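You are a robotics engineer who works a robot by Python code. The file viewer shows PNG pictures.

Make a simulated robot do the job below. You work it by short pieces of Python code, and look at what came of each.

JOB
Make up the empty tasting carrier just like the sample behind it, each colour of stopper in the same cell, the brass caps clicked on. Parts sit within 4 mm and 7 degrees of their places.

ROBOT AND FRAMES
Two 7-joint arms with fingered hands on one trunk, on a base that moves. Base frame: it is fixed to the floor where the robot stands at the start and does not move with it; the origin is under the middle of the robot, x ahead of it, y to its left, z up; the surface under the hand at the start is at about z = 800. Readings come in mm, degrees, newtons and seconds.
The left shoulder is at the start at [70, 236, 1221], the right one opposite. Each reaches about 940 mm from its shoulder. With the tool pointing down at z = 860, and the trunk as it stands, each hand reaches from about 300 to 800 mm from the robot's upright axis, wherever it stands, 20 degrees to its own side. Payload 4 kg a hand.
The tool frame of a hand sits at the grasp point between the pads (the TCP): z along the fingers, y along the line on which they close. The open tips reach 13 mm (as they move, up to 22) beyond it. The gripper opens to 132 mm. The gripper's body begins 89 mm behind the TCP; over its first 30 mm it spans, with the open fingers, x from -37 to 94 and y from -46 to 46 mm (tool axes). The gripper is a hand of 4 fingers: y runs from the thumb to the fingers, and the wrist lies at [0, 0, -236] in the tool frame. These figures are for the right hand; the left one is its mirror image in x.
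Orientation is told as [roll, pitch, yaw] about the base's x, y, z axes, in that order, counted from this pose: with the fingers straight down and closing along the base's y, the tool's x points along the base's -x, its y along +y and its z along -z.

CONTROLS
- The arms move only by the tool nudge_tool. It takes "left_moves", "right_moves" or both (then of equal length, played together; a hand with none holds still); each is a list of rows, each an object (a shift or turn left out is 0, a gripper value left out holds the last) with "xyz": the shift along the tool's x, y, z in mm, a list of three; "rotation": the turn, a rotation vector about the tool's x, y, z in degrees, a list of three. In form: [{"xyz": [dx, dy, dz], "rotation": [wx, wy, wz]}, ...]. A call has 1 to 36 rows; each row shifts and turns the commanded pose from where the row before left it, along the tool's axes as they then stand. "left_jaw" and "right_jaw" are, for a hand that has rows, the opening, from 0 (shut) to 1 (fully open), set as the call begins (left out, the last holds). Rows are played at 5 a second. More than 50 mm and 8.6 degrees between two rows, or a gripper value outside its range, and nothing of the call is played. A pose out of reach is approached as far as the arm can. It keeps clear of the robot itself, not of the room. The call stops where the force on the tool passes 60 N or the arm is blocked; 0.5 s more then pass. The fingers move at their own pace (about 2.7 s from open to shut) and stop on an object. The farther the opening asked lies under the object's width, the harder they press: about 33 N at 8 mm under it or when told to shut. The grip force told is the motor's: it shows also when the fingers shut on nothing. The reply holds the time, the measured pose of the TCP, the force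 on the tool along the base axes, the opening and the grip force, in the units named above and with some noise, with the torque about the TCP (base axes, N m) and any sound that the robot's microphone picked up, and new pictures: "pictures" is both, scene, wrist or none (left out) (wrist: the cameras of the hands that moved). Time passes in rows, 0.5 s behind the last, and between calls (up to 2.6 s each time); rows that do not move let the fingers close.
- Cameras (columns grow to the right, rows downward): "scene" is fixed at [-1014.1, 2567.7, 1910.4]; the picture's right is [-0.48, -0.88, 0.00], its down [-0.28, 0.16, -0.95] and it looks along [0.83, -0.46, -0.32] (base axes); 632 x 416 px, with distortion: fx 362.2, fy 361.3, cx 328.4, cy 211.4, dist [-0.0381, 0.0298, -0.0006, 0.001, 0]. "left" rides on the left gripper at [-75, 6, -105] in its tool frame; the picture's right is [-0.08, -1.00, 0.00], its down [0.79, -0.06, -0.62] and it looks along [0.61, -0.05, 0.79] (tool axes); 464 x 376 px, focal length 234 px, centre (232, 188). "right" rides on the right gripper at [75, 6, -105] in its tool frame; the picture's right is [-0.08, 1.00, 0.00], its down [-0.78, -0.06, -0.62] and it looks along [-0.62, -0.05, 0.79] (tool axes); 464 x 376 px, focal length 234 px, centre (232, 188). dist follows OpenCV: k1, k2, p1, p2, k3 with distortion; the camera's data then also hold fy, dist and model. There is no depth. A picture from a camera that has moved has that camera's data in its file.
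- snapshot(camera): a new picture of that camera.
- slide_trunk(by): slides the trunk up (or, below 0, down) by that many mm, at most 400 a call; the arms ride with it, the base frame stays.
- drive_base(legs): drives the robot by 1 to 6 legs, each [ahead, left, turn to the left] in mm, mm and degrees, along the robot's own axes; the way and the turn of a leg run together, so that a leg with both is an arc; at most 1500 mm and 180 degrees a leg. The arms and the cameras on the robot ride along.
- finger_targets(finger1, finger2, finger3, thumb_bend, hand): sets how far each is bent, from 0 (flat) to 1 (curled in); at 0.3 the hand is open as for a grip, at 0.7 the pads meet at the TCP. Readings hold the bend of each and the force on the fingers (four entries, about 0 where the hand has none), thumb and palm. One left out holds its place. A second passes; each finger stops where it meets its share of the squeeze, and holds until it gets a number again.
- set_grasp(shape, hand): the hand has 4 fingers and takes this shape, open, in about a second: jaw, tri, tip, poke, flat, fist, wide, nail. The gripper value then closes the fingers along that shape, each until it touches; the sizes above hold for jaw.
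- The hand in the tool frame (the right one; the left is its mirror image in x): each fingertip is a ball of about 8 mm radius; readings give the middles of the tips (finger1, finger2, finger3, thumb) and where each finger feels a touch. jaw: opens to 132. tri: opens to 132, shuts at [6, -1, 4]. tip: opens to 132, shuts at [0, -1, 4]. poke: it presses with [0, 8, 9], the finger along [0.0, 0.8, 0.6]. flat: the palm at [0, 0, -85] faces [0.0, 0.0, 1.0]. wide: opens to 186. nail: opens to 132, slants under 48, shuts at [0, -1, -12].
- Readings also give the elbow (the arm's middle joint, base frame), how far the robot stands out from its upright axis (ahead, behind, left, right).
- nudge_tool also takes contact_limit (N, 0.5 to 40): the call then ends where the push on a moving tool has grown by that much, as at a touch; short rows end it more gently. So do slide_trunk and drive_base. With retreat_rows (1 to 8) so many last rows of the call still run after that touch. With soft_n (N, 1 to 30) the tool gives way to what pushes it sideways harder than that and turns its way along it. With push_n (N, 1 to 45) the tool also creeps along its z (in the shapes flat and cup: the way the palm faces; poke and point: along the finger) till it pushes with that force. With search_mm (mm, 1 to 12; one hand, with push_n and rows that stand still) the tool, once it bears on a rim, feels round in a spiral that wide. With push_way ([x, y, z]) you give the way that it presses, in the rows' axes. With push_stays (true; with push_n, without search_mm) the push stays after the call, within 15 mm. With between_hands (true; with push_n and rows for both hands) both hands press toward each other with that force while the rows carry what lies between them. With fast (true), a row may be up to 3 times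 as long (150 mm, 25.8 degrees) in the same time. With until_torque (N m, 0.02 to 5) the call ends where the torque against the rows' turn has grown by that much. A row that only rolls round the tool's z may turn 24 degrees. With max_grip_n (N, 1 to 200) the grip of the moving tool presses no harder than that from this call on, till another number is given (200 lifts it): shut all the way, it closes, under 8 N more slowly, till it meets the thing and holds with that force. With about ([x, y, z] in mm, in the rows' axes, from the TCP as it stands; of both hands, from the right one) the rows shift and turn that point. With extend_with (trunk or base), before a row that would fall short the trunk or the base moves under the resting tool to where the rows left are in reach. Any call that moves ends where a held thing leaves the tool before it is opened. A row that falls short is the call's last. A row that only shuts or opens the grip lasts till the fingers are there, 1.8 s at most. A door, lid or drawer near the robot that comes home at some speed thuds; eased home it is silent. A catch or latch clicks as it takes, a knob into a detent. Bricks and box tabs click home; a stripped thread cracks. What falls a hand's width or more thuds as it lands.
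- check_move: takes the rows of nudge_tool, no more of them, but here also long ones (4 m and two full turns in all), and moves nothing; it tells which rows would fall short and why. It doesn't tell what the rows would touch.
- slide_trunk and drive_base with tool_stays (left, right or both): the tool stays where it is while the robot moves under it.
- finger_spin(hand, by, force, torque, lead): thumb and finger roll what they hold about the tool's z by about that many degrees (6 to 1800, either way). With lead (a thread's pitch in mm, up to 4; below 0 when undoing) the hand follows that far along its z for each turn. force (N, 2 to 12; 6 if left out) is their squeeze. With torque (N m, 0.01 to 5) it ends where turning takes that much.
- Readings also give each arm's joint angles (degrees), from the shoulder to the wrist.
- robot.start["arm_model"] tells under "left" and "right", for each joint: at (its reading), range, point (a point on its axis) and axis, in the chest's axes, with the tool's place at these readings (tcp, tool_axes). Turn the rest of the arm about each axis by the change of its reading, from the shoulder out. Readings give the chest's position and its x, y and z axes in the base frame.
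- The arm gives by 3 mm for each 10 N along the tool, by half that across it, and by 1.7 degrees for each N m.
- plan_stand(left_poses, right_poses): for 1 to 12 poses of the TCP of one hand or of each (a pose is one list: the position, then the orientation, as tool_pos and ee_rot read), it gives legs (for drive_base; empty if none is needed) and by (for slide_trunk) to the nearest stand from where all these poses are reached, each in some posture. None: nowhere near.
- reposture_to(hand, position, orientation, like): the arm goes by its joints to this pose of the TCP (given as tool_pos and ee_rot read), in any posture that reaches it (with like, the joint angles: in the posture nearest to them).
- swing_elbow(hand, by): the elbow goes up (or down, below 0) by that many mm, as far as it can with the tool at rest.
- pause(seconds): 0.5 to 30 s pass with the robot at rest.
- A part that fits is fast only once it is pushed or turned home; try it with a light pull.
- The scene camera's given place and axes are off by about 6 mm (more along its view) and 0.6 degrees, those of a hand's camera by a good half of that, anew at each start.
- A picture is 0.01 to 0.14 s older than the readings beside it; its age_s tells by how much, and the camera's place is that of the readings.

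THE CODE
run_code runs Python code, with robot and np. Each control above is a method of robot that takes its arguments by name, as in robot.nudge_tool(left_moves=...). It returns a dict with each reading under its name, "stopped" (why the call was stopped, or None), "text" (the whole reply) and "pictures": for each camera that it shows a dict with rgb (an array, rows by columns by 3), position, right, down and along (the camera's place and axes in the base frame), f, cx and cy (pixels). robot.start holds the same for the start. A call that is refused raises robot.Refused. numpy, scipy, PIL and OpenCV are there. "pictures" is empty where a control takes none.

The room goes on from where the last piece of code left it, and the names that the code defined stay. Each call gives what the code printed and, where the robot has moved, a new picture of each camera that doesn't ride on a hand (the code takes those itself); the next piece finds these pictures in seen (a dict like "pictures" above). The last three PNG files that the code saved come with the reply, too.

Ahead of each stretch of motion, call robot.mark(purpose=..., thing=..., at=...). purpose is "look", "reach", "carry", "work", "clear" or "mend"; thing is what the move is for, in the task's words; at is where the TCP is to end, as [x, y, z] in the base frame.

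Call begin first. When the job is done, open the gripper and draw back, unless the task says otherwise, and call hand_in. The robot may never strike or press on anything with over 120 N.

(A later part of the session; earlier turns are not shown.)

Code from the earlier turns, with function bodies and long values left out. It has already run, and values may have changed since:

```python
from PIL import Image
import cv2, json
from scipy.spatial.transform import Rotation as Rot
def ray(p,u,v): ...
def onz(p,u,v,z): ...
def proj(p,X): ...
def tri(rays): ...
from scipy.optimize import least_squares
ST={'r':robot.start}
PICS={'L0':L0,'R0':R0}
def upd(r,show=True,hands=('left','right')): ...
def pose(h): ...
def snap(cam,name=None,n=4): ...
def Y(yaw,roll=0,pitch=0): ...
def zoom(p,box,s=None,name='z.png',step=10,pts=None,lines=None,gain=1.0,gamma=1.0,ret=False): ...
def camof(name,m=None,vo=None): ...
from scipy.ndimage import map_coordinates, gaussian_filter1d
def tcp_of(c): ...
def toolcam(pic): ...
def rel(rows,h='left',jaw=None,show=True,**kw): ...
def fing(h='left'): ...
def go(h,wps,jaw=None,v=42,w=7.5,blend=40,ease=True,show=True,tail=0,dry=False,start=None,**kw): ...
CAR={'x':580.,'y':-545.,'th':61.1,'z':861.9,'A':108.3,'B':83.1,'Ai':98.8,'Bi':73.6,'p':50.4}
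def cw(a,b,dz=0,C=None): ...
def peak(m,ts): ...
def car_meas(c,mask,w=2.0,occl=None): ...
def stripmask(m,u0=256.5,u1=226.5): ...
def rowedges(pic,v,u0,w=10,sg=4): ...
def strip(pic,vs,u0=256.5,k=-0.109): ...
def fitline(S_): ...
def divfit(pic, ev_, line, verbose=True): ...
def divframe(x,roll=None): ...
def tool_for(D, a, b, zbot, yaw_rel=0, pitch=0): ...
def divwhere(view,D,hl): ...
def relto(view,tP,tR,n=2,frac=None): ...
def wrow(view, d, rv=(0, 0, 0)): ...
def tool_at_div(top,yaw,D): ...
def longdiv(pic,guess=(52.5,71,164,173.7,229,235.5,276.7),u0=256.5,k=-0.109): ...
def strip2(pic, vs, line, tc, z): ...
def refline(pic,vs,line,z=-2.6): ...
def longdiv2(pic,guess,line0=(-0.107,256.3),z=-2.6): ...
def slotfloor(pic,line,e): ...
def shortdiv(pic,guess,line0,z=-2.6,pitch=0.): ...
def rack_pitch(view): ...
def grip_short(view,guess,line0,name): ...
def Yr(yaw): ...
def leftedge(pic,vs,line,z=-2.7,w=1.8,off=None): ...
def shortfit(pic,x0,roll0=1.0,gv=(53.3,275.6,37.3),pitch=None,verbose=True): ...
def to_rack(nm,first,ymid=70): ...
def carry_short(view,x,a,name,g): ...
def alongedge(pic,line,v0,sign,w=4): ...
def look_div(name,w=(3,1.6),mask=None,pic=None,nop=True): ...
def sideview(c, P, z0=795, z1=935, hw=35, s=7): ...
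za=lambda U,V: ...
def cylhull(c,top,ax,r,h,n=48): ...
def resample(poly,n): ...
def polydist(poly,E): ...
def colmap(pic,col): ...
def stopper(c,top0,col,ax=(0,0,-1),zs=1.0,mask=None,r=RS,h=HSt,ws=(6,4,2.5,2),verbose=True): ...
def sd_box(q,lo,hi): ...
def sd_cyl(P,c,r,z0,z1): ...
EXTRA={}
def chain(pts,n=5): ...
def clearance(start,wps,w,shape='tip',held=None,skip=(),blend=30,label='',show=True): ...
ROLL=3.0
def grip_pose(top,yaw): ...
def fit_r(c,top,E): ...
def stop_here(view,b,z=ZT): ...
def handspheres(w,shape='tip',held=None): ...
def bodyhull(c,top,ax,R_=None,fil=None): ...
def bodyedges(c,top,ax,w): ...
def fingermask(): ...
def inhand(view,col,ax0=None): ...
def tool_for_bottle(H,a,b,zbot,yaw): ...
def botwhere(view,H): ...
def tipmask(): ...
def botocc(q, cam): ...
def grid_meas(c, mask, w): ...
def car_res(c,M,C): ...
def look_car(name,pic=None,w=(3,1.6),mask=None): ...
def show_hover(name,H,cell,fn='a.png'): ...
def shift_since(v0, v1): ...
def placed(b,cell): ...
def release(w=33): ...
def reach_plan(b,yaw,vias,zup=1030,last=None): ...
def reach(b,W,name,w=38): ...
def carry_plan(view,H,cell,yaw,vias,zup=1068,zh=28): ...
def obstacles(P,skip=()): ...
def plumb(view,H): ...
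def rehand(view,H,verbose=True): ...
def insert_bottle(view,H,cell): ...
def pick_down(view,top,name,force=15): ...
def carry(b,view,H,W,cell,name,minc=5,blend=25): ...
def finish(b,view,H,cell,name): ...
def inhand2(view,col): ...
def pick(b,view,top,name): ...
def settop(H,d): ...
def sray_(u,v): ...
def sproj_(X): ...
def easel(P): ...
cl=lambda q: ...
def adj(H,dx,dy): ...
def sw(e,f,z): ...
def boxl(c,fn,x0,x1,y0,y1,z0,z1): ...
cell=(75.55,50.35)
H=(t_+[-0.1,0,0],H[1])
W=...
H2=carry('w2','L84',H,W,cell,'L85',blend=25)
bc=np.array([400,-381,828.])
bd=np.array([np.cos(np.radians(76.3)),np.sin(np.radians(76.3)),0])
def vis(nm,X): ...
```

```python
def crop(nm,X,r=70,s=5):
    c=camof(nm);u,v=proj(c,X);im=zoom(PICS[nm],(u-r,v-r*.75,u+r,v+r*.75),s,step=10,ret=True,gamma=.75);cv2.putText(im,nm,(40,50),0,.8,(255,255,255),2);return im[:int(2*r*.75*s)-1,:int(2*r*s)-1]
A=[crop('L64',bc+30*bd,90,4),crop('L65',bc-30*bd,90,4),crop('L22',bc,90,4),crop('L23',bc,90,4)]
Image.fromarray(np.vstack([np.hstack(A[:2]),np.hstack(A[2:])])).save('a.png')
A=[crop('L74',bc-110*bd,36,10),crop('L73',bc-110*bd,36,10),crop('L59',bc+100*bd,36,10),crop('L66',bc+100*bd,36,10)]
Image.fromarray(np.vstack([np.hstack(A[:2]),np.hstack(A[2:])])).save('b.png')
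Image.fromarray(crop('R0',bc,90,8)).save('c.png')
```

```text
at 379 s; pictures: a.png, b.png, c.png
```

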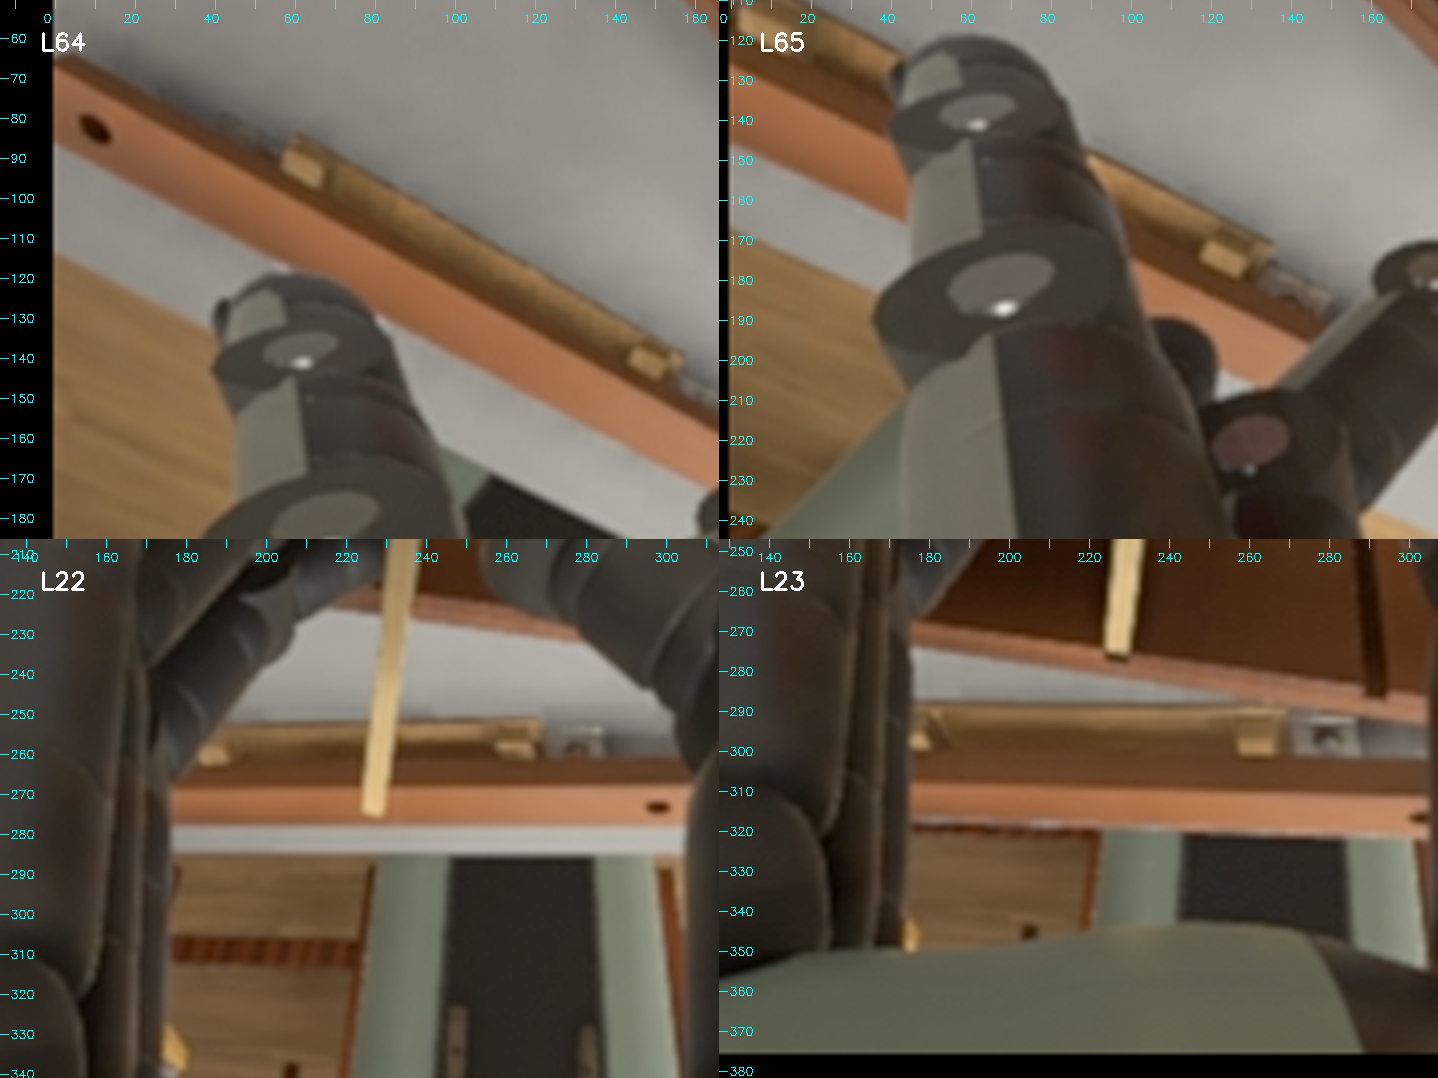

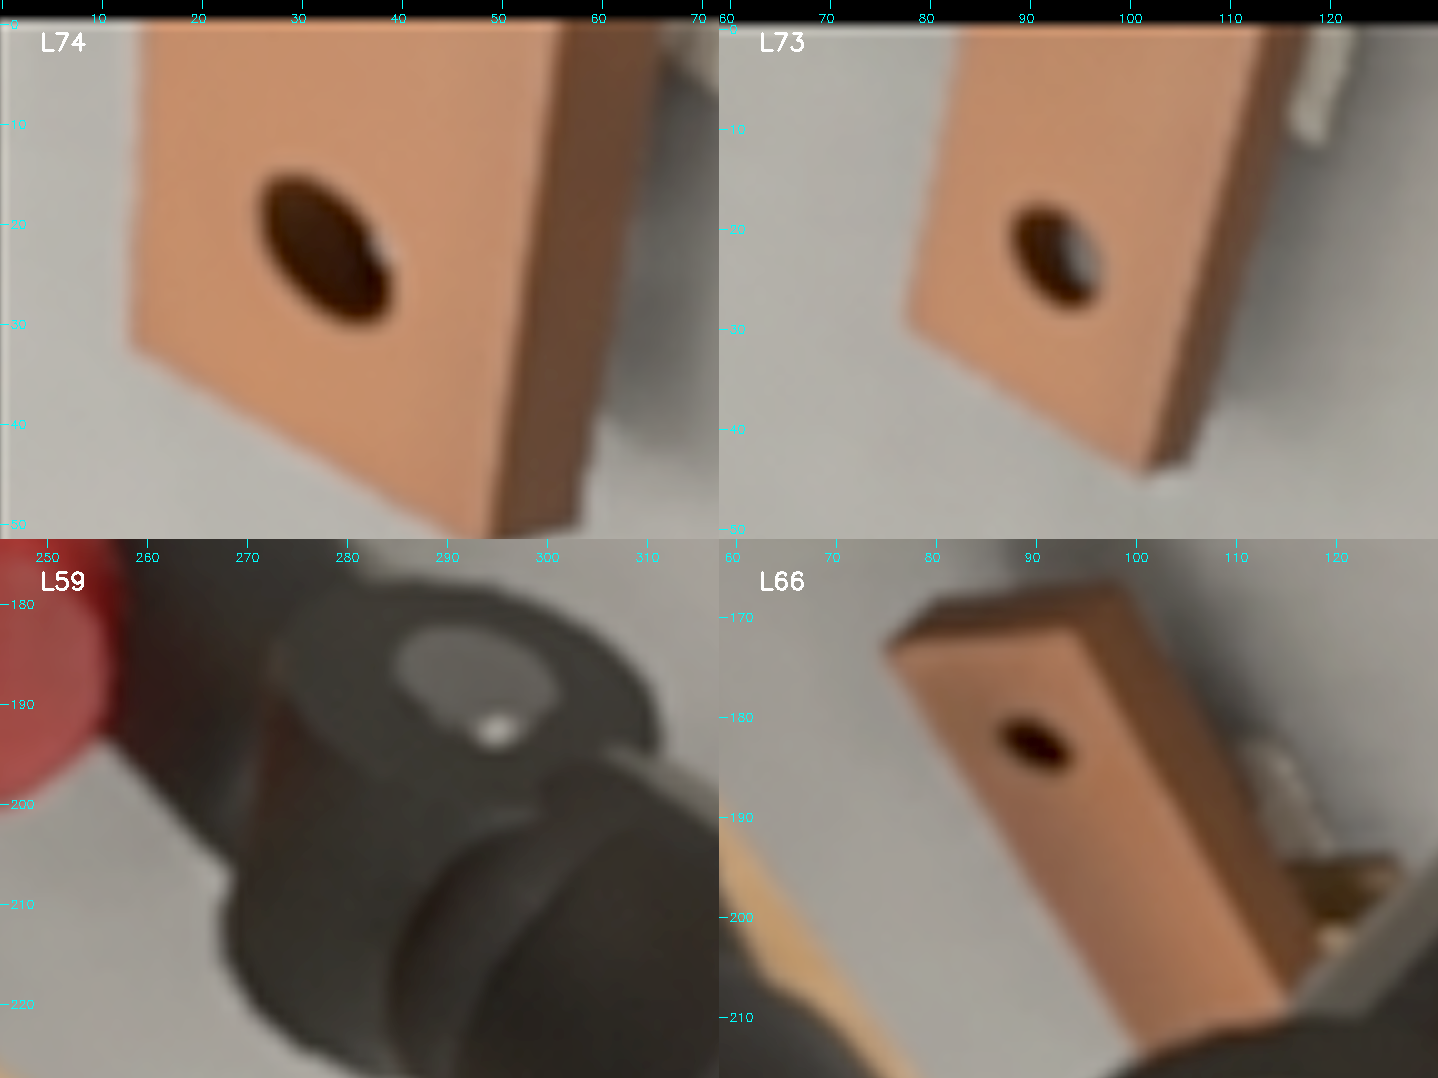

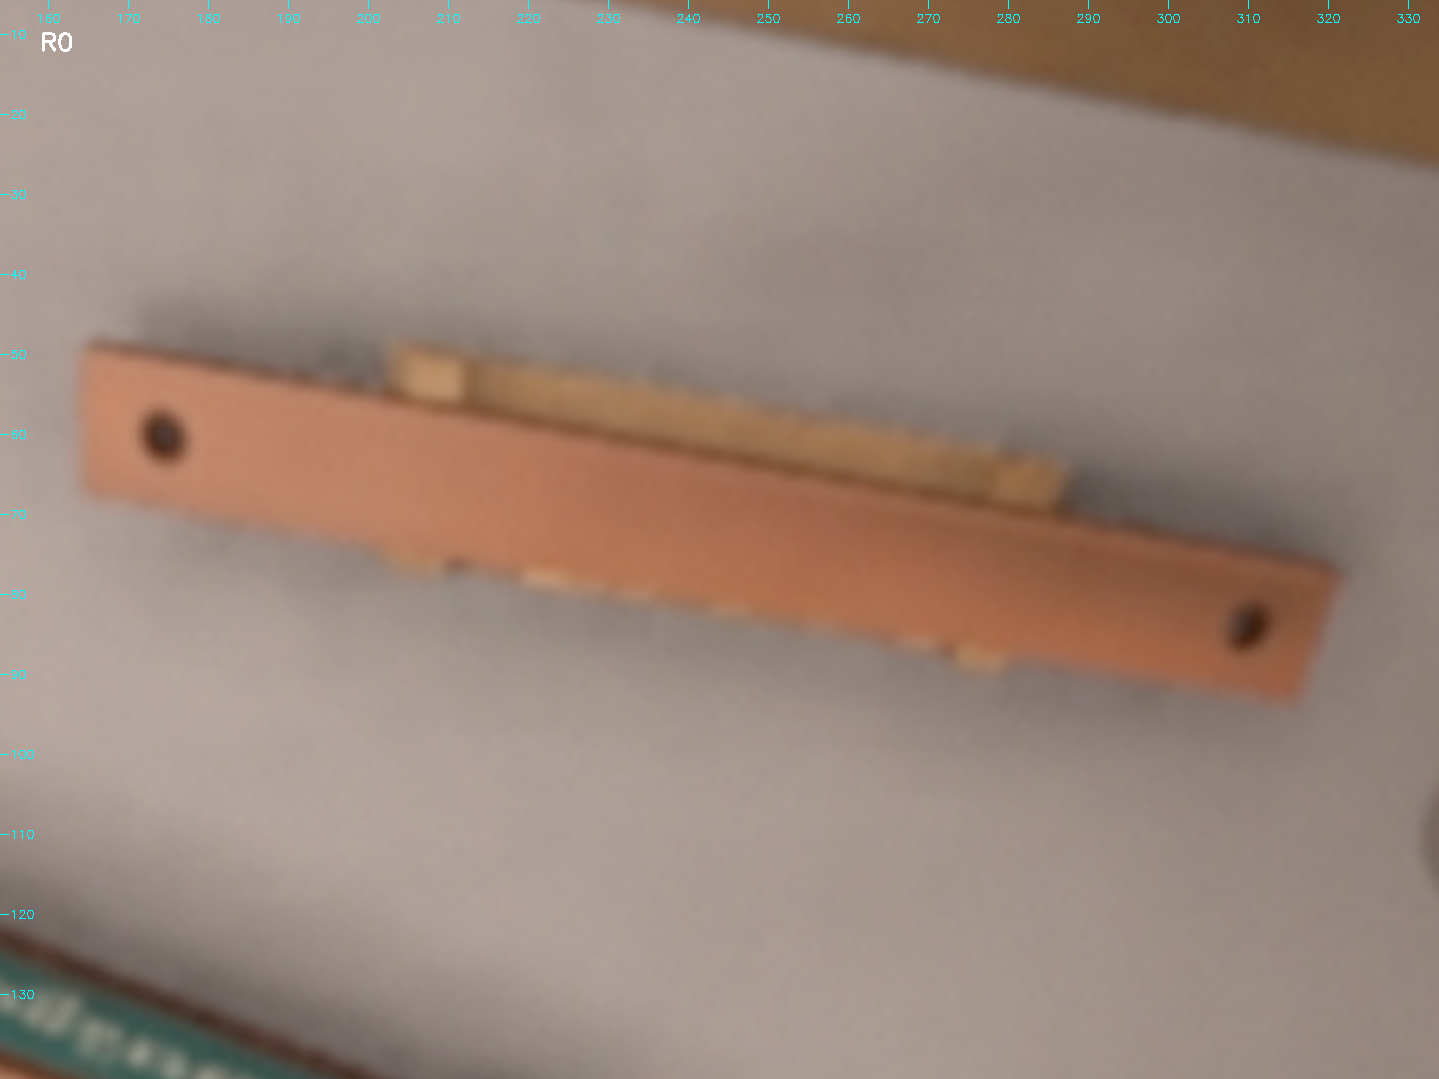

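```python
print(CAR)
def blob(nm,uv,r=6):
    g=PICS[nm]['rgb'][...,0].astype(float);u,v=uv
    for _ in range(4):
        U,V=np.meshgrid(np.arange(int(round(u))-r,int(round(u))+r+1),np.arange(int(round(v))-r,int(round(v))+r+1));ok=(U>=0)&(V>=0)&(U<464)&(V<376)&(np.hypot(U-u,V-v)<=r);U,V=U[ok],V[ok];a=g[V,U];bg=np.percentile(a,75);w=np.clip((bg*.85-a)/(bg*.85-a.min()),0,.6)
        u,v=(w*U).sum()/w.sum(),(w*V).sum()/w.sum()
    return u,v
for tag,t,L in(('L',110,['L64','L66','L67','L60','L61','L56','L50','L62','L63']),('R',-110,['L74','L22','L21','L85','L52','L9','L10','L15','L16','L60','L61','L57'])):
    rays=[];names=[]
    for nm in L:
        uv0=proj(camof(nm),bc+t*bd);uv=blob(nm,uv0,10 if nm=='L74' else 5);g=PICS[nm]['rgb'][int(round(uv[1])),int(round(uv[0]))]
        ok=g[0]>g[2]*1.5 and g[0]<110;print(nm,uv0.round(1),np.round(uv,1),g,ok)
        if ok:rays.append(ray(camof(nm),*uv));names.append(nm)
    print(tag,tri(rays),names)
```

```text
{'x': 575.6698484067093, 'y': -544.9340337088126, 'th': 61.058266563362345, 'z': 865.1380178354322, 'A': 108.26987026513144, 'B': 83.06987026513144, 'Ai': 98.68985502989653, 'Bi': 73.48985502989653, 'p': 50.413864708216195, 'Am': 102.98597441916526, 'Bm': 77.78597441916526}
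L64 [ 8.5 81.3] [10.  82.9] [25  8  0] True
L66 [ 90.5 183. ] [ 89.7 182.8] [19  1  0] True
L67 [ 78.9 199.1] [ 77.6 202. ] [31 28 25] False
L60 [ 84.  141.7] [ 84.2 144.4] [29 26 22] False
L61 [ 44.5 174.6] [ 45.6 177.1] [41 39 34] False
L56 [ 33.5 135.5] [ 34.4 136.5] [31  9  0] True
L50 [179.1 223.8] [177.9 221.9] [81 38 32] True
L62 [437.8 233. ] [434.9 232.3] [24  5  0] True
L63 [451.9 250.2] [448.7 249.2] [24  4  0] True
L (array([ 423.61, -273.68,  825.56]), [0.4, 1.0, 0.6, 0.7, 0.5, 0.6]) ['L64', 'L66', 'L56', 'L50', 'L62', 'L63']
L74 [35.8 24.6] [32.3 22.6] [31 12  3] True
L22 [297.9 273.6] [297.9 273.4] [56 19  0] True
L21 [293.  268.4] [293.  268.2] [50 14  0] True
L85 [420.6 174.5] [420.8 174.2] [39 11  0] True
L52 [60.  50.1] [59.3 50.6] [36 16  4] True
L9 [ 24.2 126.6] [ 24.  126.4] [38 16  3] True
L10 [ 10.5 130.4] [ 10.4 130.1] [36 15  4] True
L15 [ 63.3 131.2] [ 62.6 130.9] [32 13  2] True
L16 [ 63.2 136.4] [ 62.5 136.1] [36 15  4] True
L60 [216.3 209.8] [215.9 209.7] [44  8  0] True
L61 [211.1 250.3] [210.6 250. ] [42 10  0] True
L57 [161.4 244.2] [161.2 244. ] [43 12  0] True
R (array([ 371.24, -487.53,  825.85]), [1.0, 0.3, 0.1, 0.4, 0.0, 0.1, 0.1, 0.1, 0.1, 0.5, 0.1, 0.2]) ['L74', 'L22', 'L21', 'L85', 'L52', 'L9', 'L10', 'L15', 'L16', 'L60', 'L61', 'L57']
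at 379 s; pictures: none, as the robot has not moved
```

```python
hL=np.array([423.61,-273.68,825.7]);hR=np.array([371.24,-487.53,825.7]);bc=(hL+hR)/2;bd=(hL-hR)/np.linalg.norm(hL-hR);bn=np.array([bd[1],-bd[0],0]);print(bc,np.degrees(np.arctan2(bd[1],bd[0])),np.linalg.norm(hL-hR))
bw=lambda t,n,z:bc+t*bd+n*bn+[0,0,z]
def bq(X):return np.array([(X-bc)@bd,(X-bc)@bn,X[2]-bc[2]]).round(1)
c=camof('L74')
for uv in[(12.8,32.3),(48.5,52.7),(14.3,0),(55.8,0)]:print('L74',bq(onz(c,*uv,825.7)))
c=camof('L66')
for uv in[(75,173.2),(93.7,171.2),(115,209),(101,213.5)]:print('L66',bq(onz(c,*uv,825.7)))
def planeview(c,fn,t0,t1,n0,n1,s):
    T,N=np.meshgrid(np.arange(t0,t1,1/s),np.arange(n1,n0,-1/s));uv=proj(c,fn(T[...,None],N[...,None])).astype(np.float32);im=cv2.remap(c['rgb'],uv[...,0],uv[...,1],cv2.INTER_CUBIC);im=(255*(im/255.)**.75).astype(np.uint8)
    st=5 if s>9 else 10
    for t in range(int(np.ceil(t0/st)*st),int(t1),st):x=int((t-t0)*s);cv2.line(im,(x,0),(x,8),(0,255,255));cv2.putText(im,str(t),(x-10,20),0,.35,(0,255,255))
    for n in range(int(np.ceil(n0/5)*5),int(n1),5):y=int((n1-n)*s);cv2.line(im,(0,y),(8,y),(0,255,255));cv2.putText(im,str(n),(10,y+4),0,.35,(0,255,255))
    return im
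top_=lambda T,N:bc+T*bd+N*bn
side_=lambda T,Z:bc+T*bd+14*bn+Z*np.array([0,0,1.])
A=[planeview(camof('L74'),top_,-135,-85,-25,25,12),planeview(camof('L66'),top_,85,135,-25,25,12)]
B=[planeview(camof('L74'),side_,-135,-85,-30,5,12),planeview(camof('L66'),side_,85,135,-30,5,12)]
Image.fromarray(np.vstack([np.hstack(A),np.hstack(B)])).save('a.png')
Image.fromarray(np.vstack([planeview(camof(n),side_,-130,130,-40,15,5.5) for n in('L23','L22','L64','L85')])).save('b.png')
```

```text
[ 397.43 -380.61  825.7 ] 76.23957598229964 220.1691154544615
L74 [-126.8  -13.7    0. ]
L74 [-126.2   12.2    0. ]
L74 [-103.3  -13.7    0. ]
L74 [-86.1  12.2   0. ]
L66 [124.6 -11.8   0. ]
L66 [125.4  13.3   0. ]
L66 [63.  12.8  0. ]
L66 [ 56.2 -11.2   0. ]
at 379 s; pictures: a.png, b.png
```

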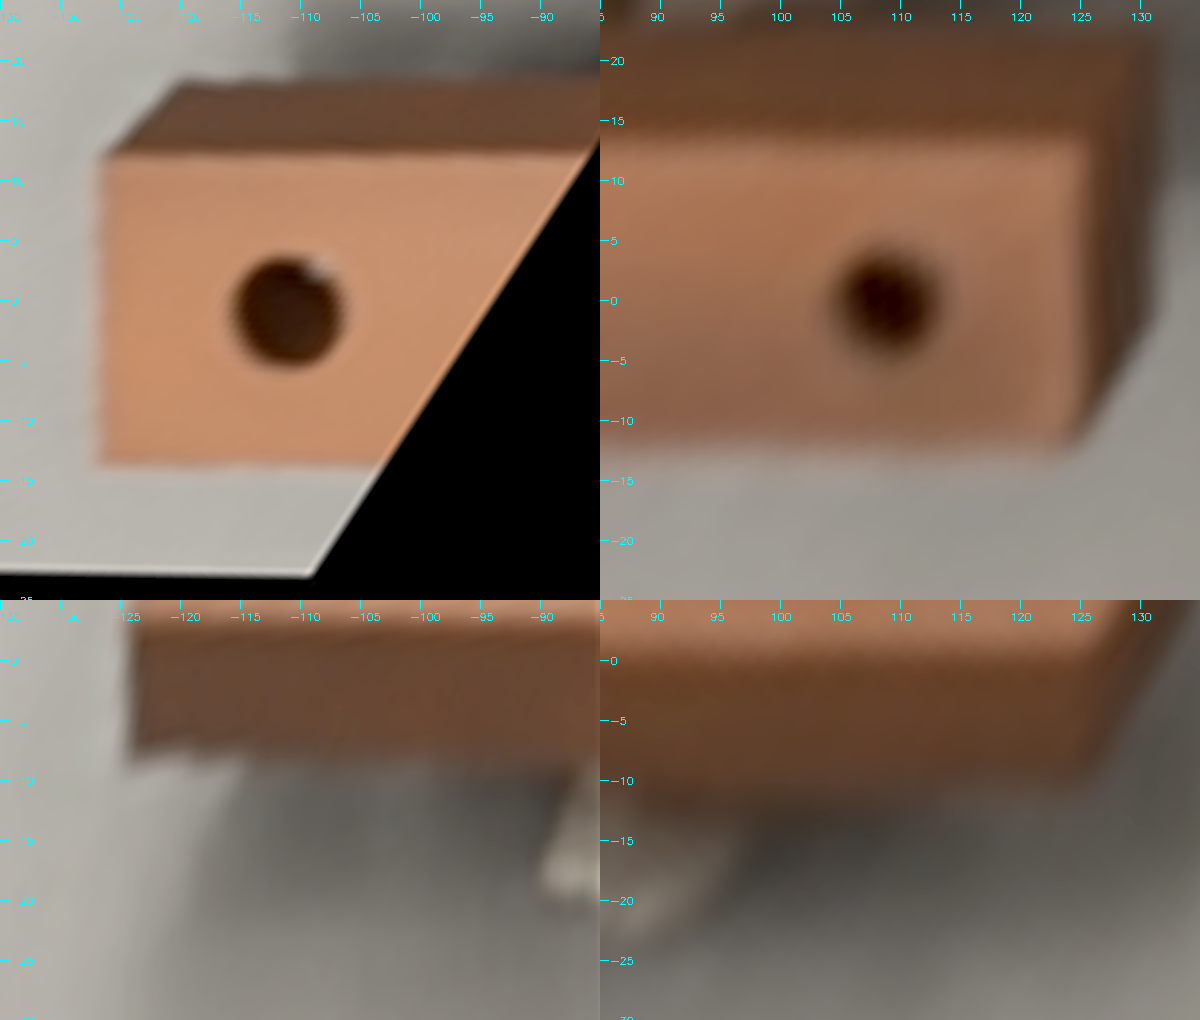

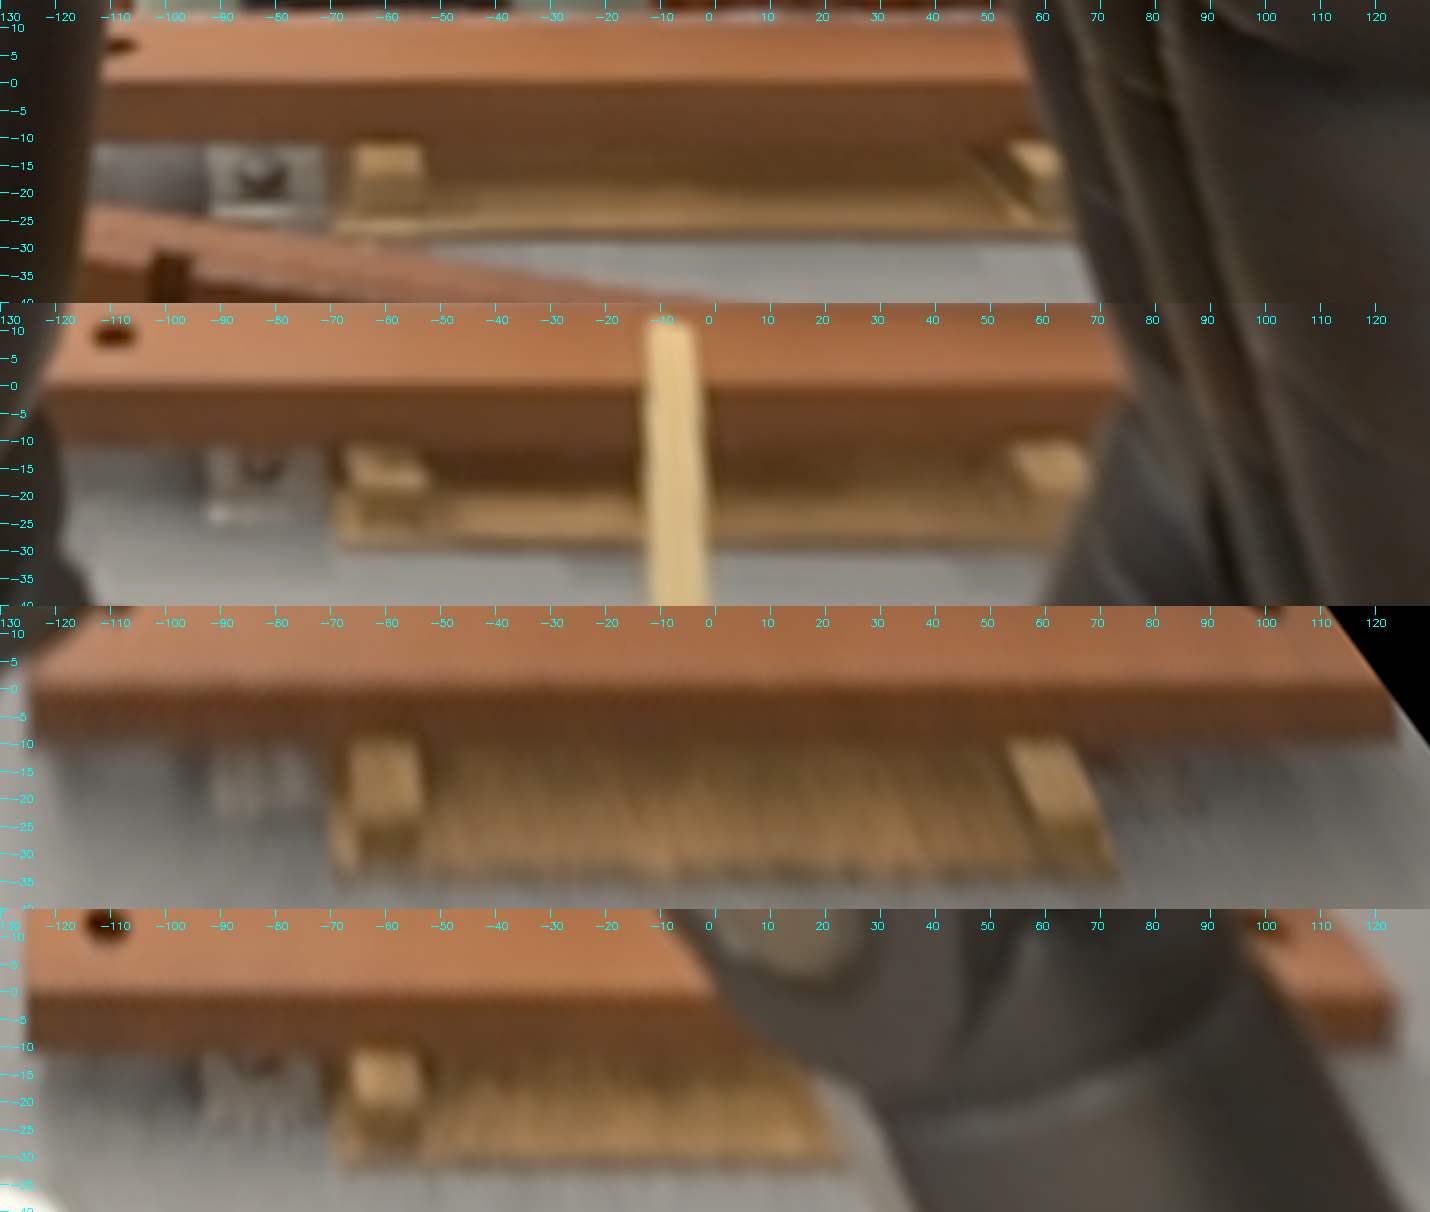

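```python
BROLL=2.0;GB=np.array([0,-1.0,-1.0])   # bar's top middle in the tool frame
def bar_grip(bc,yaw):
    R_=Y(yaw,BROLL);return bc-R_@GB,R_
EXTRA['bar']=lambda P:sd_box(np.stack([(P-bc)@bd,(P-bc)@bn,P[...,2]],-1),(-126,-13,814),(126,13,826))
P0,R0_=pose('left');up=(P0+[3,0,103],Y(-74,ROLL));W0=[(P0+[0,0,50],R0_),up]
print(clearance((P0,R0_),W0,34,skip=('in_w2',)),clearance(up,None,132,shape='jaw'))
gP,gR=bar_grip(bc,76.24);print(gP)
W=[(np.array([560,-505,1028.]),Y(-20,BROLL)),(np.array([470,-460,975.]),Y(35,BROLL)),(gP+[8,-8,62],gR),(gP+[0,0,32],gR)]
for w in(132,50):clearance(up,W,w,shape='jaw')
go('left',W0+W+[(gP,gR)],dry=True,blend=30)
```

```text
clearance {'in_b1': (13.9, 0.0, [0.0, -31.0, -6.0]), 'in_g2': (13.2, 0.0, [0.0, -31.0, -6.0])}
 clearance {}
13.2 14
[ 396.42 -380.36  824.74]
 clearance {}
 clearance {}
26 ['every row is in reach', 'left fingertips at the last pose, as now bent (base frame): [[323.0, -337.0, 824.0], [382.0, -375.0, 819.0], [316.0, -383.0, 821.0], [415.0, -383.0, 819.0]]']
at 379 s; pictures: scene
```

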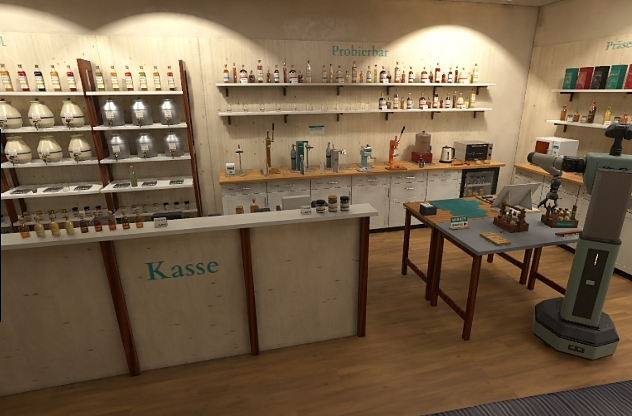

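```python
tP,tR=bar_grip(cw(0,0,130.2+11+12),61.06)
Wc=[(gP+[0,0,45],gR),(np.array([470,-470,965.]),Y(68,BROLL)),(cw(0,-45,160),tR),(tP,tR)]
go('left',W0+W+[(gP,gR)]+Wc,dry=True,blend=20,v=50,w=8.5,ease=False)
release(); go('left',W0,v=42,show=False)
robot.mark(purpose='reach',thing='handle bar',at=[float(a) for a in gP])
upd(robot.set_grasp(shape='jaw',hand='left'),False,('left',))
go('left',W,jaw=48/132,blend=30,tail=2);fing()
p=snap('left','L87');c=camof('L87')
def barlines(c,f):
    L=[proj(c,np.array([f(t,n,0) for t in np.linspace(-126,126,30)])) for n in(-13,13)]
    L+=[proj(c,np.array([f(t,n,0) for n in(-13,13)])) for t in(-126,126)]
    return L+[proj(c,np.array([f(t+4.7*np.cos(a),4.7*np.sin(a),0) for a in np.linspace(0,6.283,20)])) for t in(-110.08,110.08)]
zoom(p,(0,0,464,376),2.6,'a.png',step=20,lines=barlines(c,bw))
```

```text
28 ['every row is in reach', 'left fingertips at the last pose, as now bent (base frame): [[513.0, -484.0, 1017.0], [561.0, -537.0, 1012.0], [495.0, -526.0, 1014.0], [590.0, -553.0, 1012.0]]']
open 35.6 [[-22.2, 96.9, -8.6], [-0.1, 25.2, 5.1], [23.0, 102.3, -12.0], [-1.4, -27.2, 2.6]]
t 388.4 stopped None base [161.2, -259.7, -56.1] chest [159.4, -261.7, 1388.2]
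left pos [397.8, -381.4, 854.1] rot [1.9, -0.1, 76.2] F [0.9, 0.9, 0.8] T [0.0, 0.0, 0.01] w 48.3 gf 0.0 q [69.2, 29.5, -122.3, 127.8, -63.5, -38.8, 45.9]
  >> left joints allow a turn about the tool's z of: [220.0, -130.0]
tips [[-23.3, 32.1, 5.2], [-0.4, 31.5, 5.4], [22.8, 31.3, 5.7], [0.0, -34.4, 4.0]] ff [0.0, 0.1, 0.0, 0.0, 0.0, 0.1] bend [0.55, 0.55, 0.55, 0.55]
at 388 s; pictures: scene, a.png
```

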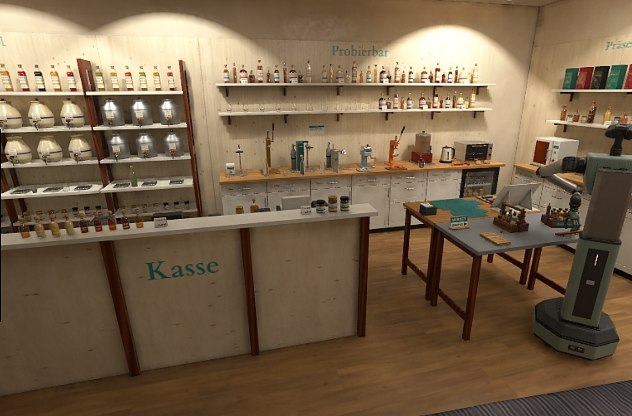

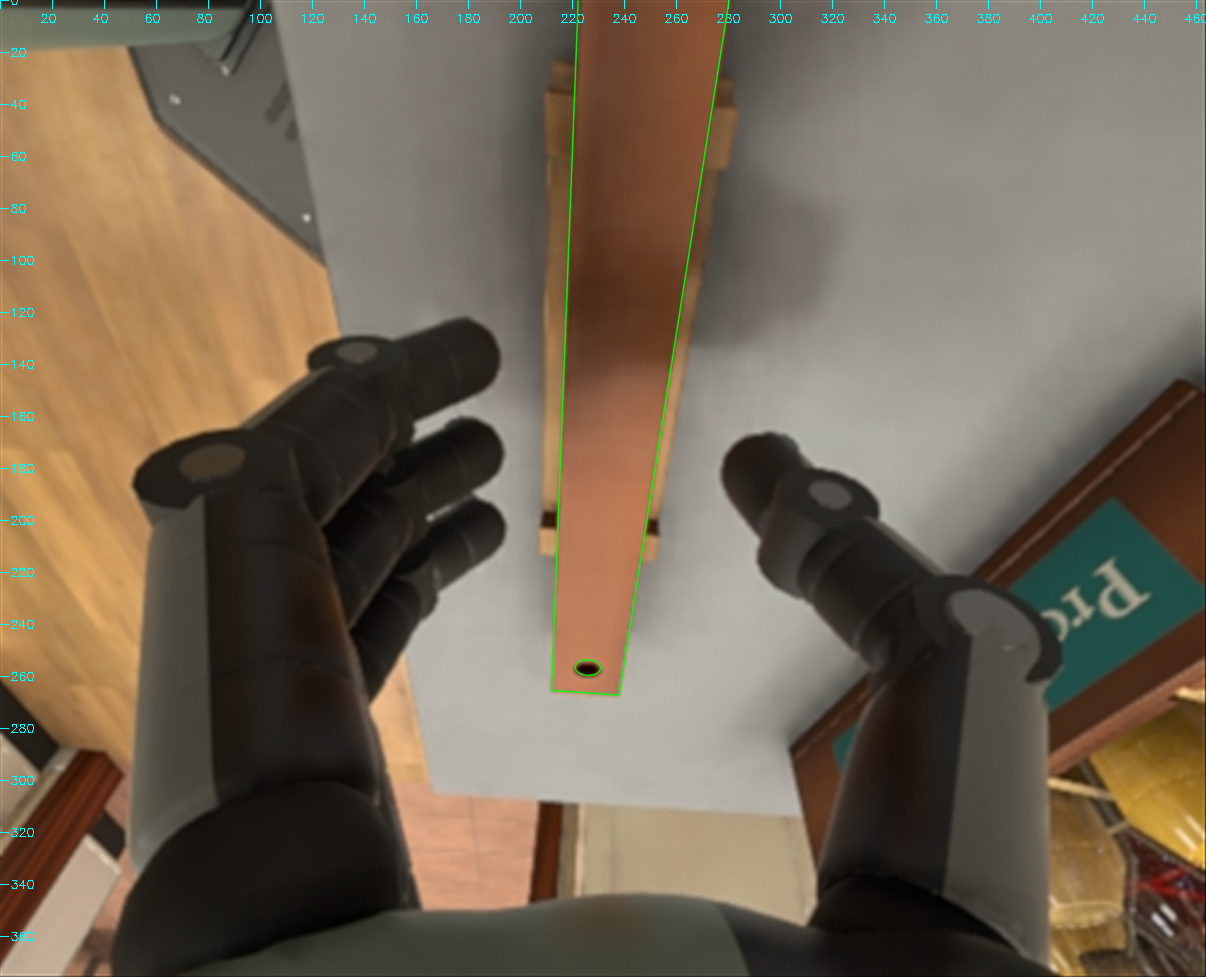

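```python
BW=13.0;BHOLE=110.0;BEND=126.0
def barmeas(c,B,w,mask=None):
    # B=(P,R): R columns = along (towards the far end), across, up ; returns edge pixels
    P,R_=B;M=[];ts=np.arange(-w,w+.01,.1);im=c['rgb'].astype(float)
    def prof(q,n,tg):
        xy=q+ts[:,None,None]*n+np.linspace(-1.5,1.5,4)[None,:,None]*tg;u=np.round(xy).astype(int).reshape(-1,2)
        if (u<1).any() or (u[:,0]>462).any() or (u[:,1]>374).any() or (mask is not None and mask[u[:,1],u[:,0]].any()):return None
        pr=np.stack([map_coordinates(im[...,k],[xy[...,1],xy[...,0]],order=1).mean(1) for k in range(3)],1)
        m=np.linalg.norm(gaussian_filter1d(pr,6,axis=0,order=1,mode='nearest')*10,axis=1);t,st=peak(m,ts)
        return None if t is None or st<5 else q+t*n
    f=lambda t,n:proj(c,P+R_@np.array([t,n,0.]))
    for s in(-1,1):
        for t in np.r_[np.arange(-80,0,3.),np.arange(0,122,5.)]:
            q=f(t,s*BW);tg=f(t+1,s*BW)-q;tg/=np.linalg.norm(tg);e=prof(q,np.array([-tg[1],tg[0]]),tg)
            if e is not None:M.append(('side',s,e))
    for n in np.arange(-10,10.1,2.5):
        q=f(BEND,n);tg=f(BEND,n+1)-q;tg/=np.linalg.norm(tg);e=prof(q,np.array([-tg[1],tg[0]]),tg*.5)
        if e is not None:M.append(('end',0,e))
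    return M
def barfit(c,B0,mask=None,ws=(4,2),sig=(3,3,1.5,3,2,3),verbose=True,name=None):
    B=B0;x=np.zeros(6);mk=lambda x:(B0[0]+B0[1]@x[:3],B0[1]@Rot.from_rotvec(np.radians(x[3:])).as_matrix())
    for w in ws:
        M=barmeas(c,B,w,mask);PICS['_']={'rgb':c['rgb']};hu=np.array(blob('_',proj(c,B[0]+B[1]@[BHOLE,0,0]),7));PICS.pop('_')
        def res(x):
            P,R_=mk(x);f=lambda t,n:proj(c,P+R_@np.array([t,n,0.]));r=[]
            ln={('side',s):(f(-60,s*BW),f(120,s*BW)) for s in(-1,1)};ln[('end',0)]=(f(BEND,-13),f(BEND,13))
            for k,s,e in M:
                a,b=ln[(k,s)];d=(b-a)/np.linalg.norm(b-a);r.append((d[0]*(e-a)[1]-d[1]*(e-a)[0])/0.3)
            return np.r_[r,(f(BHOLE,0)-hu)/0.15,x/np.array(sig)]
        s=least_squares(res,x,loss='cauchy');x=s.x;B=mk(x)
    if verbose:print('bar fit n',len(M),'dx',x.round(2),'med',np.median(abs(s.fun[:len(M)]*.3)).round(2),'hole res',(s.fun[len(M):len(M)+2]*.15).round(2),'side bias',[np.median([r*.3 for r,m in zip(s.fun,M) if m[:2]==('side',k)]).round(2) for k in(-1,1)])
    if name:zoom(c,(130,0,340,330),3.3,name,step=0,pts=[m[2] for m in M[::2]],lines=barlines2(c,B))
    return B
def barlines2(c,B):
    f=lambda t,n,z:B[0]+B[1]@np.array([t,n,z])
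    L=[proj(c,np.array([f(t,n,0) for t in np.linspace(-85,126,30)])) for n in(-13,13)]+[proj(c,np.array([f(126,n,0) for n in(-13,13)]))]
    return L+[proj(c,np.array([f(BHOLE+4.7*np.cos(a),4.7*np.sin(a),0) for a in np.linspace(0,6.283,20)]))]
Bw=(bc,np.c_[-bd,np.cross([0,0,1],-bd),[0,0,1.]])
B1=barfit(c,Bw,sig=(3,3,1,.01,.01,3),name='a.png');print(B1[0])
yaw=np.degrees(np.arctan2(-B1[1][1,0],-B1[1][0,0]));gP,gR=bar_grip(B1[0],yaw);rows=relto('L87',gP,gR,5);print(yaw,np.sum(rows,0).round(2))
```

```text
bar fit n 111 dx [-0.26  0.1   0.82  0.   -0.   -0.07] med 0.18 hole res [ 0.04 -0.25] side bias [np.float64(0.01), np.float64(-0.01)]
[ 397.59 -380.38  826.52]
76.16945373419966 [-0.31 -0.02 29.13 -0.12 -0.1   0.1 ]
at 388 s; pictures: a.png
```

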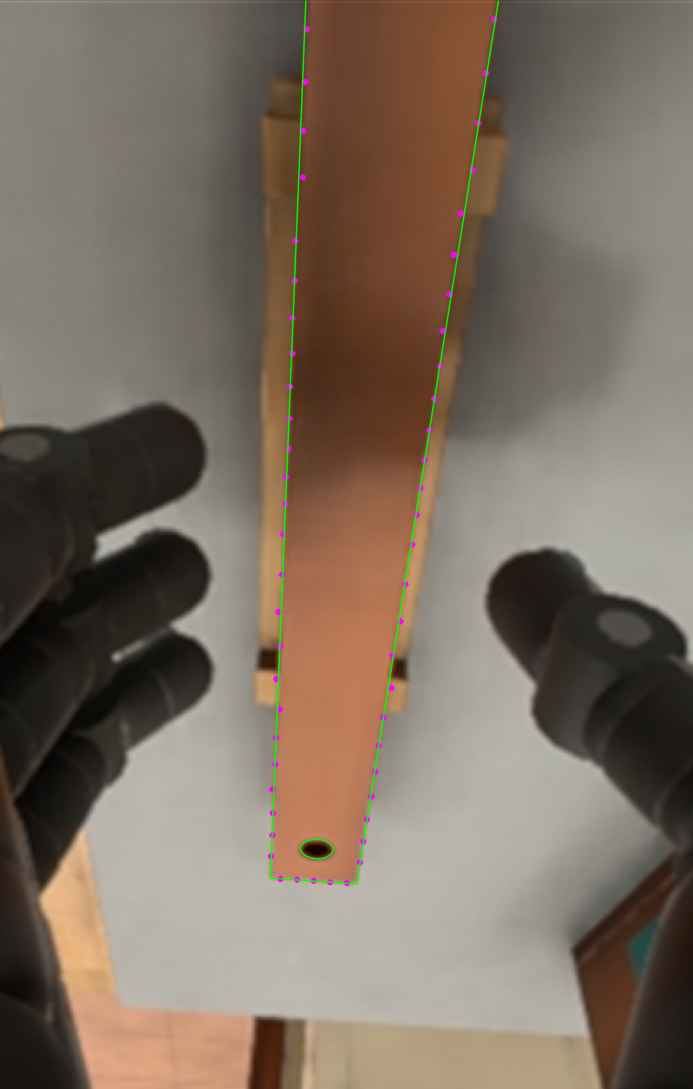

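```python
rel(rows,contact_limit=4,show=False);assert not ST['r']['stopped'],ST['r']['stopped']
rel([(0,0,0)]*3,jaw=0,max_grip_n=20);fing();print(ST['r']['left_touch'])
p=snap('left','L88');tc=toolcam(p)
def jmask():
    m=np.zeros((376,464),np.uint8)
    for poly in([(230,116),(160,120),(100,165),(40,376),(175,376),(175,265),(226,228)],[(252,160),(300,165),(400,230),(420,376),(300,376),(295,265),(248,205)],[(0,340),(464,336),(464,376),(0,376)]):
        cv2.fillPoly(m,[np.array(poly,np.int32)],1)
    return m
Pt,Rt=tcp_of(camof('L88'));Bt0=(Rt.T@(B1[0]-Pt),Rt.T@B1[1]);print('expected',Bt0[0],Rot.from_matrix(Bt0[1]@np.diag([1,-1,-1])).as_rotvec(degrees=True))
Bt=barfit(tc,Bt0,mask=jmask(),name='a.png');print(Bt[0],Rot.from_matrix(Bt[1]@np.diag([1,-1,-1])).as_rotvec(degrees=True))
```

```text
t 392.1 stopped None base [161.2, -259.7, -56.1] chest [159.4, -261.5, 1388.2]
left pos [397.0, -379.1, 824.5] rot [1.9, -0.1, 76.1] F [0.2, 0.8, 0.0] T [-0.02, 0.02, -0.01] w 22.4 gf 19.9 q [65.8, 29.7, -123.3, 123.1, -59.0, -40.5, 39.8]
  >> left joints allow a turn about the tool's z of: [220.0, -140.0]
tips [[-23.5, 18.3, 5.7], [-0.2, 18.3, 4.7], [23.1, 17.9, 5.6], [0.7, -19.5, 3.2]] ff [5.9, 6.2, 6.2, 0.0, 18.4, 0.0] bend [0.64, 0.64, 0.64, 0.63]
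[[-23.8, 11.3, 5.1], [-0.1, 11.8, 5.1], [22.3, 12.4, 4.4], [-0.3, -13.8, 3.0]]
expected [ 1.97 -0.61 -1.45] [ 1.86 -0.03  0.03]
bar fit n 76 dx [-2.04  0.35 -1.87  1.11 -0.63  0.1 ] med 0.14 hole res [ 0.08 -0.41] side bias [np.float64(0.01), np.float64(0.01)]
[-0.08 -1.02  0.41] [ 2.97  0.6  -0.06]
at 392 s; pictures: scene, a.png
```

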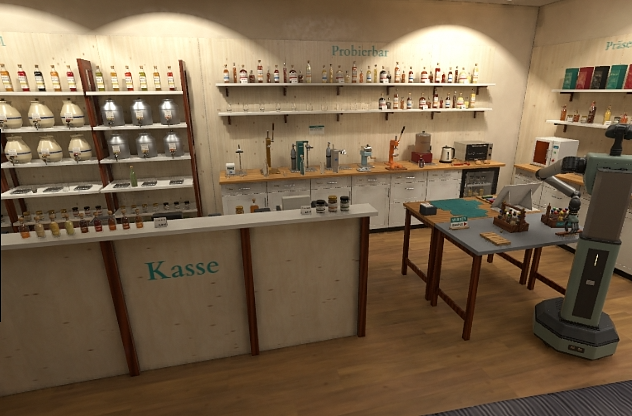

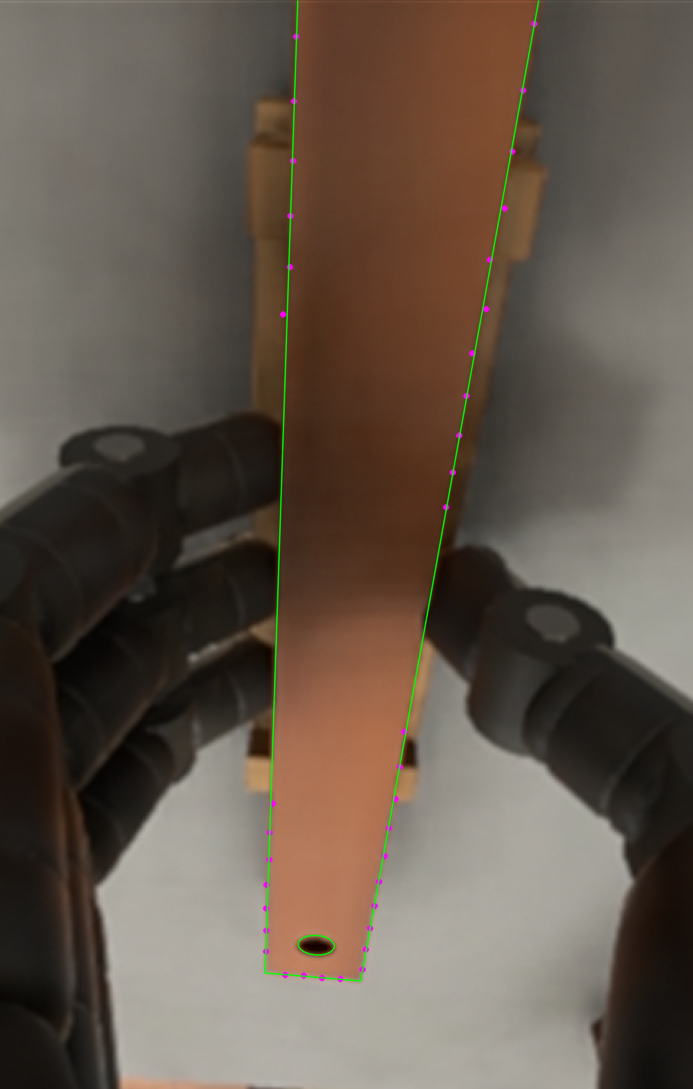

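```python
def tedge(c,B,t0,n0,n1,z,w=2.5):
    ts=np.arange(-w,w+.01,.05);T,N=np.meshgrid(t0+ts,np.linspace(n0,n1,8),indexing='ij');X=B[0]+np.stack([T,N,np.full_like(T,z)],-1)@B[1].T;uv=proj(c,X)
    pr=np.stack([map_coordinates(c['rgb'][...,k].astype(float),[uv[...,1],uv[...,0]],order=3).mean(1) for k in range(3)],1).sum(1)
    d=gaussian_filter1d(pr,6,order=1,mode='nearest');t,st=peak(abs(d),ts);return (None if t is None else round(t0+t,2)),round(st*20,1)
# side views: block edges against the hole, in the bar's own axes (x towards the right hole)
for nm in('L21','L22','L85','L64','L60','L57'):
    c=camof(nm);out=[]
    for t in(-110.08,110.08):
        uv=proj(c,Bw[0]+Bw[1]@[t,0,0])
        if nm in('L64',) and t<0 or nm in('L21','L22','L85','L60','L57') and t>0:
            X=onz(c,*blob(nm,uv,5),825.7);out.append(('hole',(Bw[1].T@(X-Bw[0])).round(2)[:2].tolist()))
    print(nm,out,[tedge(c,Bw,t,15,20,-11) for t in(-66,-54,54,66)])
print(Bw[1].T@bn)
ims=[]
for nm,B in(('L87',B1),('L88',(Pt+Rt@Bt0[0],Rt@Bt0[1]))):
    c=camof(nm);ims.append(planeview(c,lambda T,N:B[0]+T*B[1][:,0]+N*B[1][:,1]-11*B[1][:,2],-80,80,-28,28,9))
    print(nm,[[tedge(c,B,t,a,b,-11) for t in(-66,-54,54,66)] for a,b in((-20.5,-17),(16,19.5))])
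Image.fromarray(np.vstack(ims)).save('a.png')
```

```text
L21 [('hole', [110.04, -0.41])] [(np.float64(-63.94), np.float64(6.7)), (np.float64(-52.86), np.float64(33.3)), (np.float64(54.43), np.float64(34.5)), (np.float64(66.75), np.float64(79.0))]
L22 [('hole', [109.86, -0.45])] [(np.float64(-65.01), np.float64(51.3)), (np.float64(-53.12), np.float64(41.7)), (np.float64(54.24), np.float64(31.1)), (np.float64(67.19), np.float64(55.7))]
L85 [('hole', [110.19, 0.48])] [(np.float64(-63.81), np.float64(0.9)), (np.float64(-54.7), np.float64(1.8)), (np.float64(54.84), np.float64(62.0)), (np.float64(66.44), np.float64(76.1))]
L64 [('hole', [-110.15, -0.37])] [(np.float64(-64.76), np.float64(67.4)), (np.float64(-53.09), np.float64(70.8)), (np.float64(54.38), np.float64(69.2)), (np.float64(66.47), np.float64(52.9))]
L60 [('hole', [110.12, 0.5])] [(np.float64(-65.27), np.float64(76.5)), (np.float64(-53.0), np.float64(50.5)), (np.float64(53.18), np.float64(5.4)), (np.float64(64.68), np.float64(3.5))]
L57 [('hole', [109.99, -0.33])] [(np.float64(-65.2), np.float64(113.5)), (np.float64(-56.05), np.float64(31.6)), (np.float64(53.79), np.float64(8.1)), (np.float64(67.82), np.float64(3.0))]
[-0.  1.  0.]
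L87 [[(np.float64(-65.28), np.float64(60.2)), (np.float64(-54.19), np.float64(14.0)), (np.float64(52.65), np.float64(93.8)), (np.float64(63.99), np.float64(21.7))], [(np.float64(-65.45), np.float64(70.8)), (np.float64(-54.41), np.float64(44.7)), (np.float64(52.27), np.float64(100.8)), (np.float64(63.91), np.float64(5.9))]]
L88 [[(np.float64(-67.09), np.float64(37.0)), (np.float64(-55.82), np.float64(4.9)), (np.float64(52.65), np.float64(4.0)), (np.float64(66.13), np.float64(3.1))], [(np.float64(-67.05), np.float64(47.4)), (np.float64(-56.2), np.float64(20.7)), (np.float64(54.49), np.float64(4.3)), (np.float64(65.79), np.float64(3.5))]]
at 392 s; pictures: a.png
```

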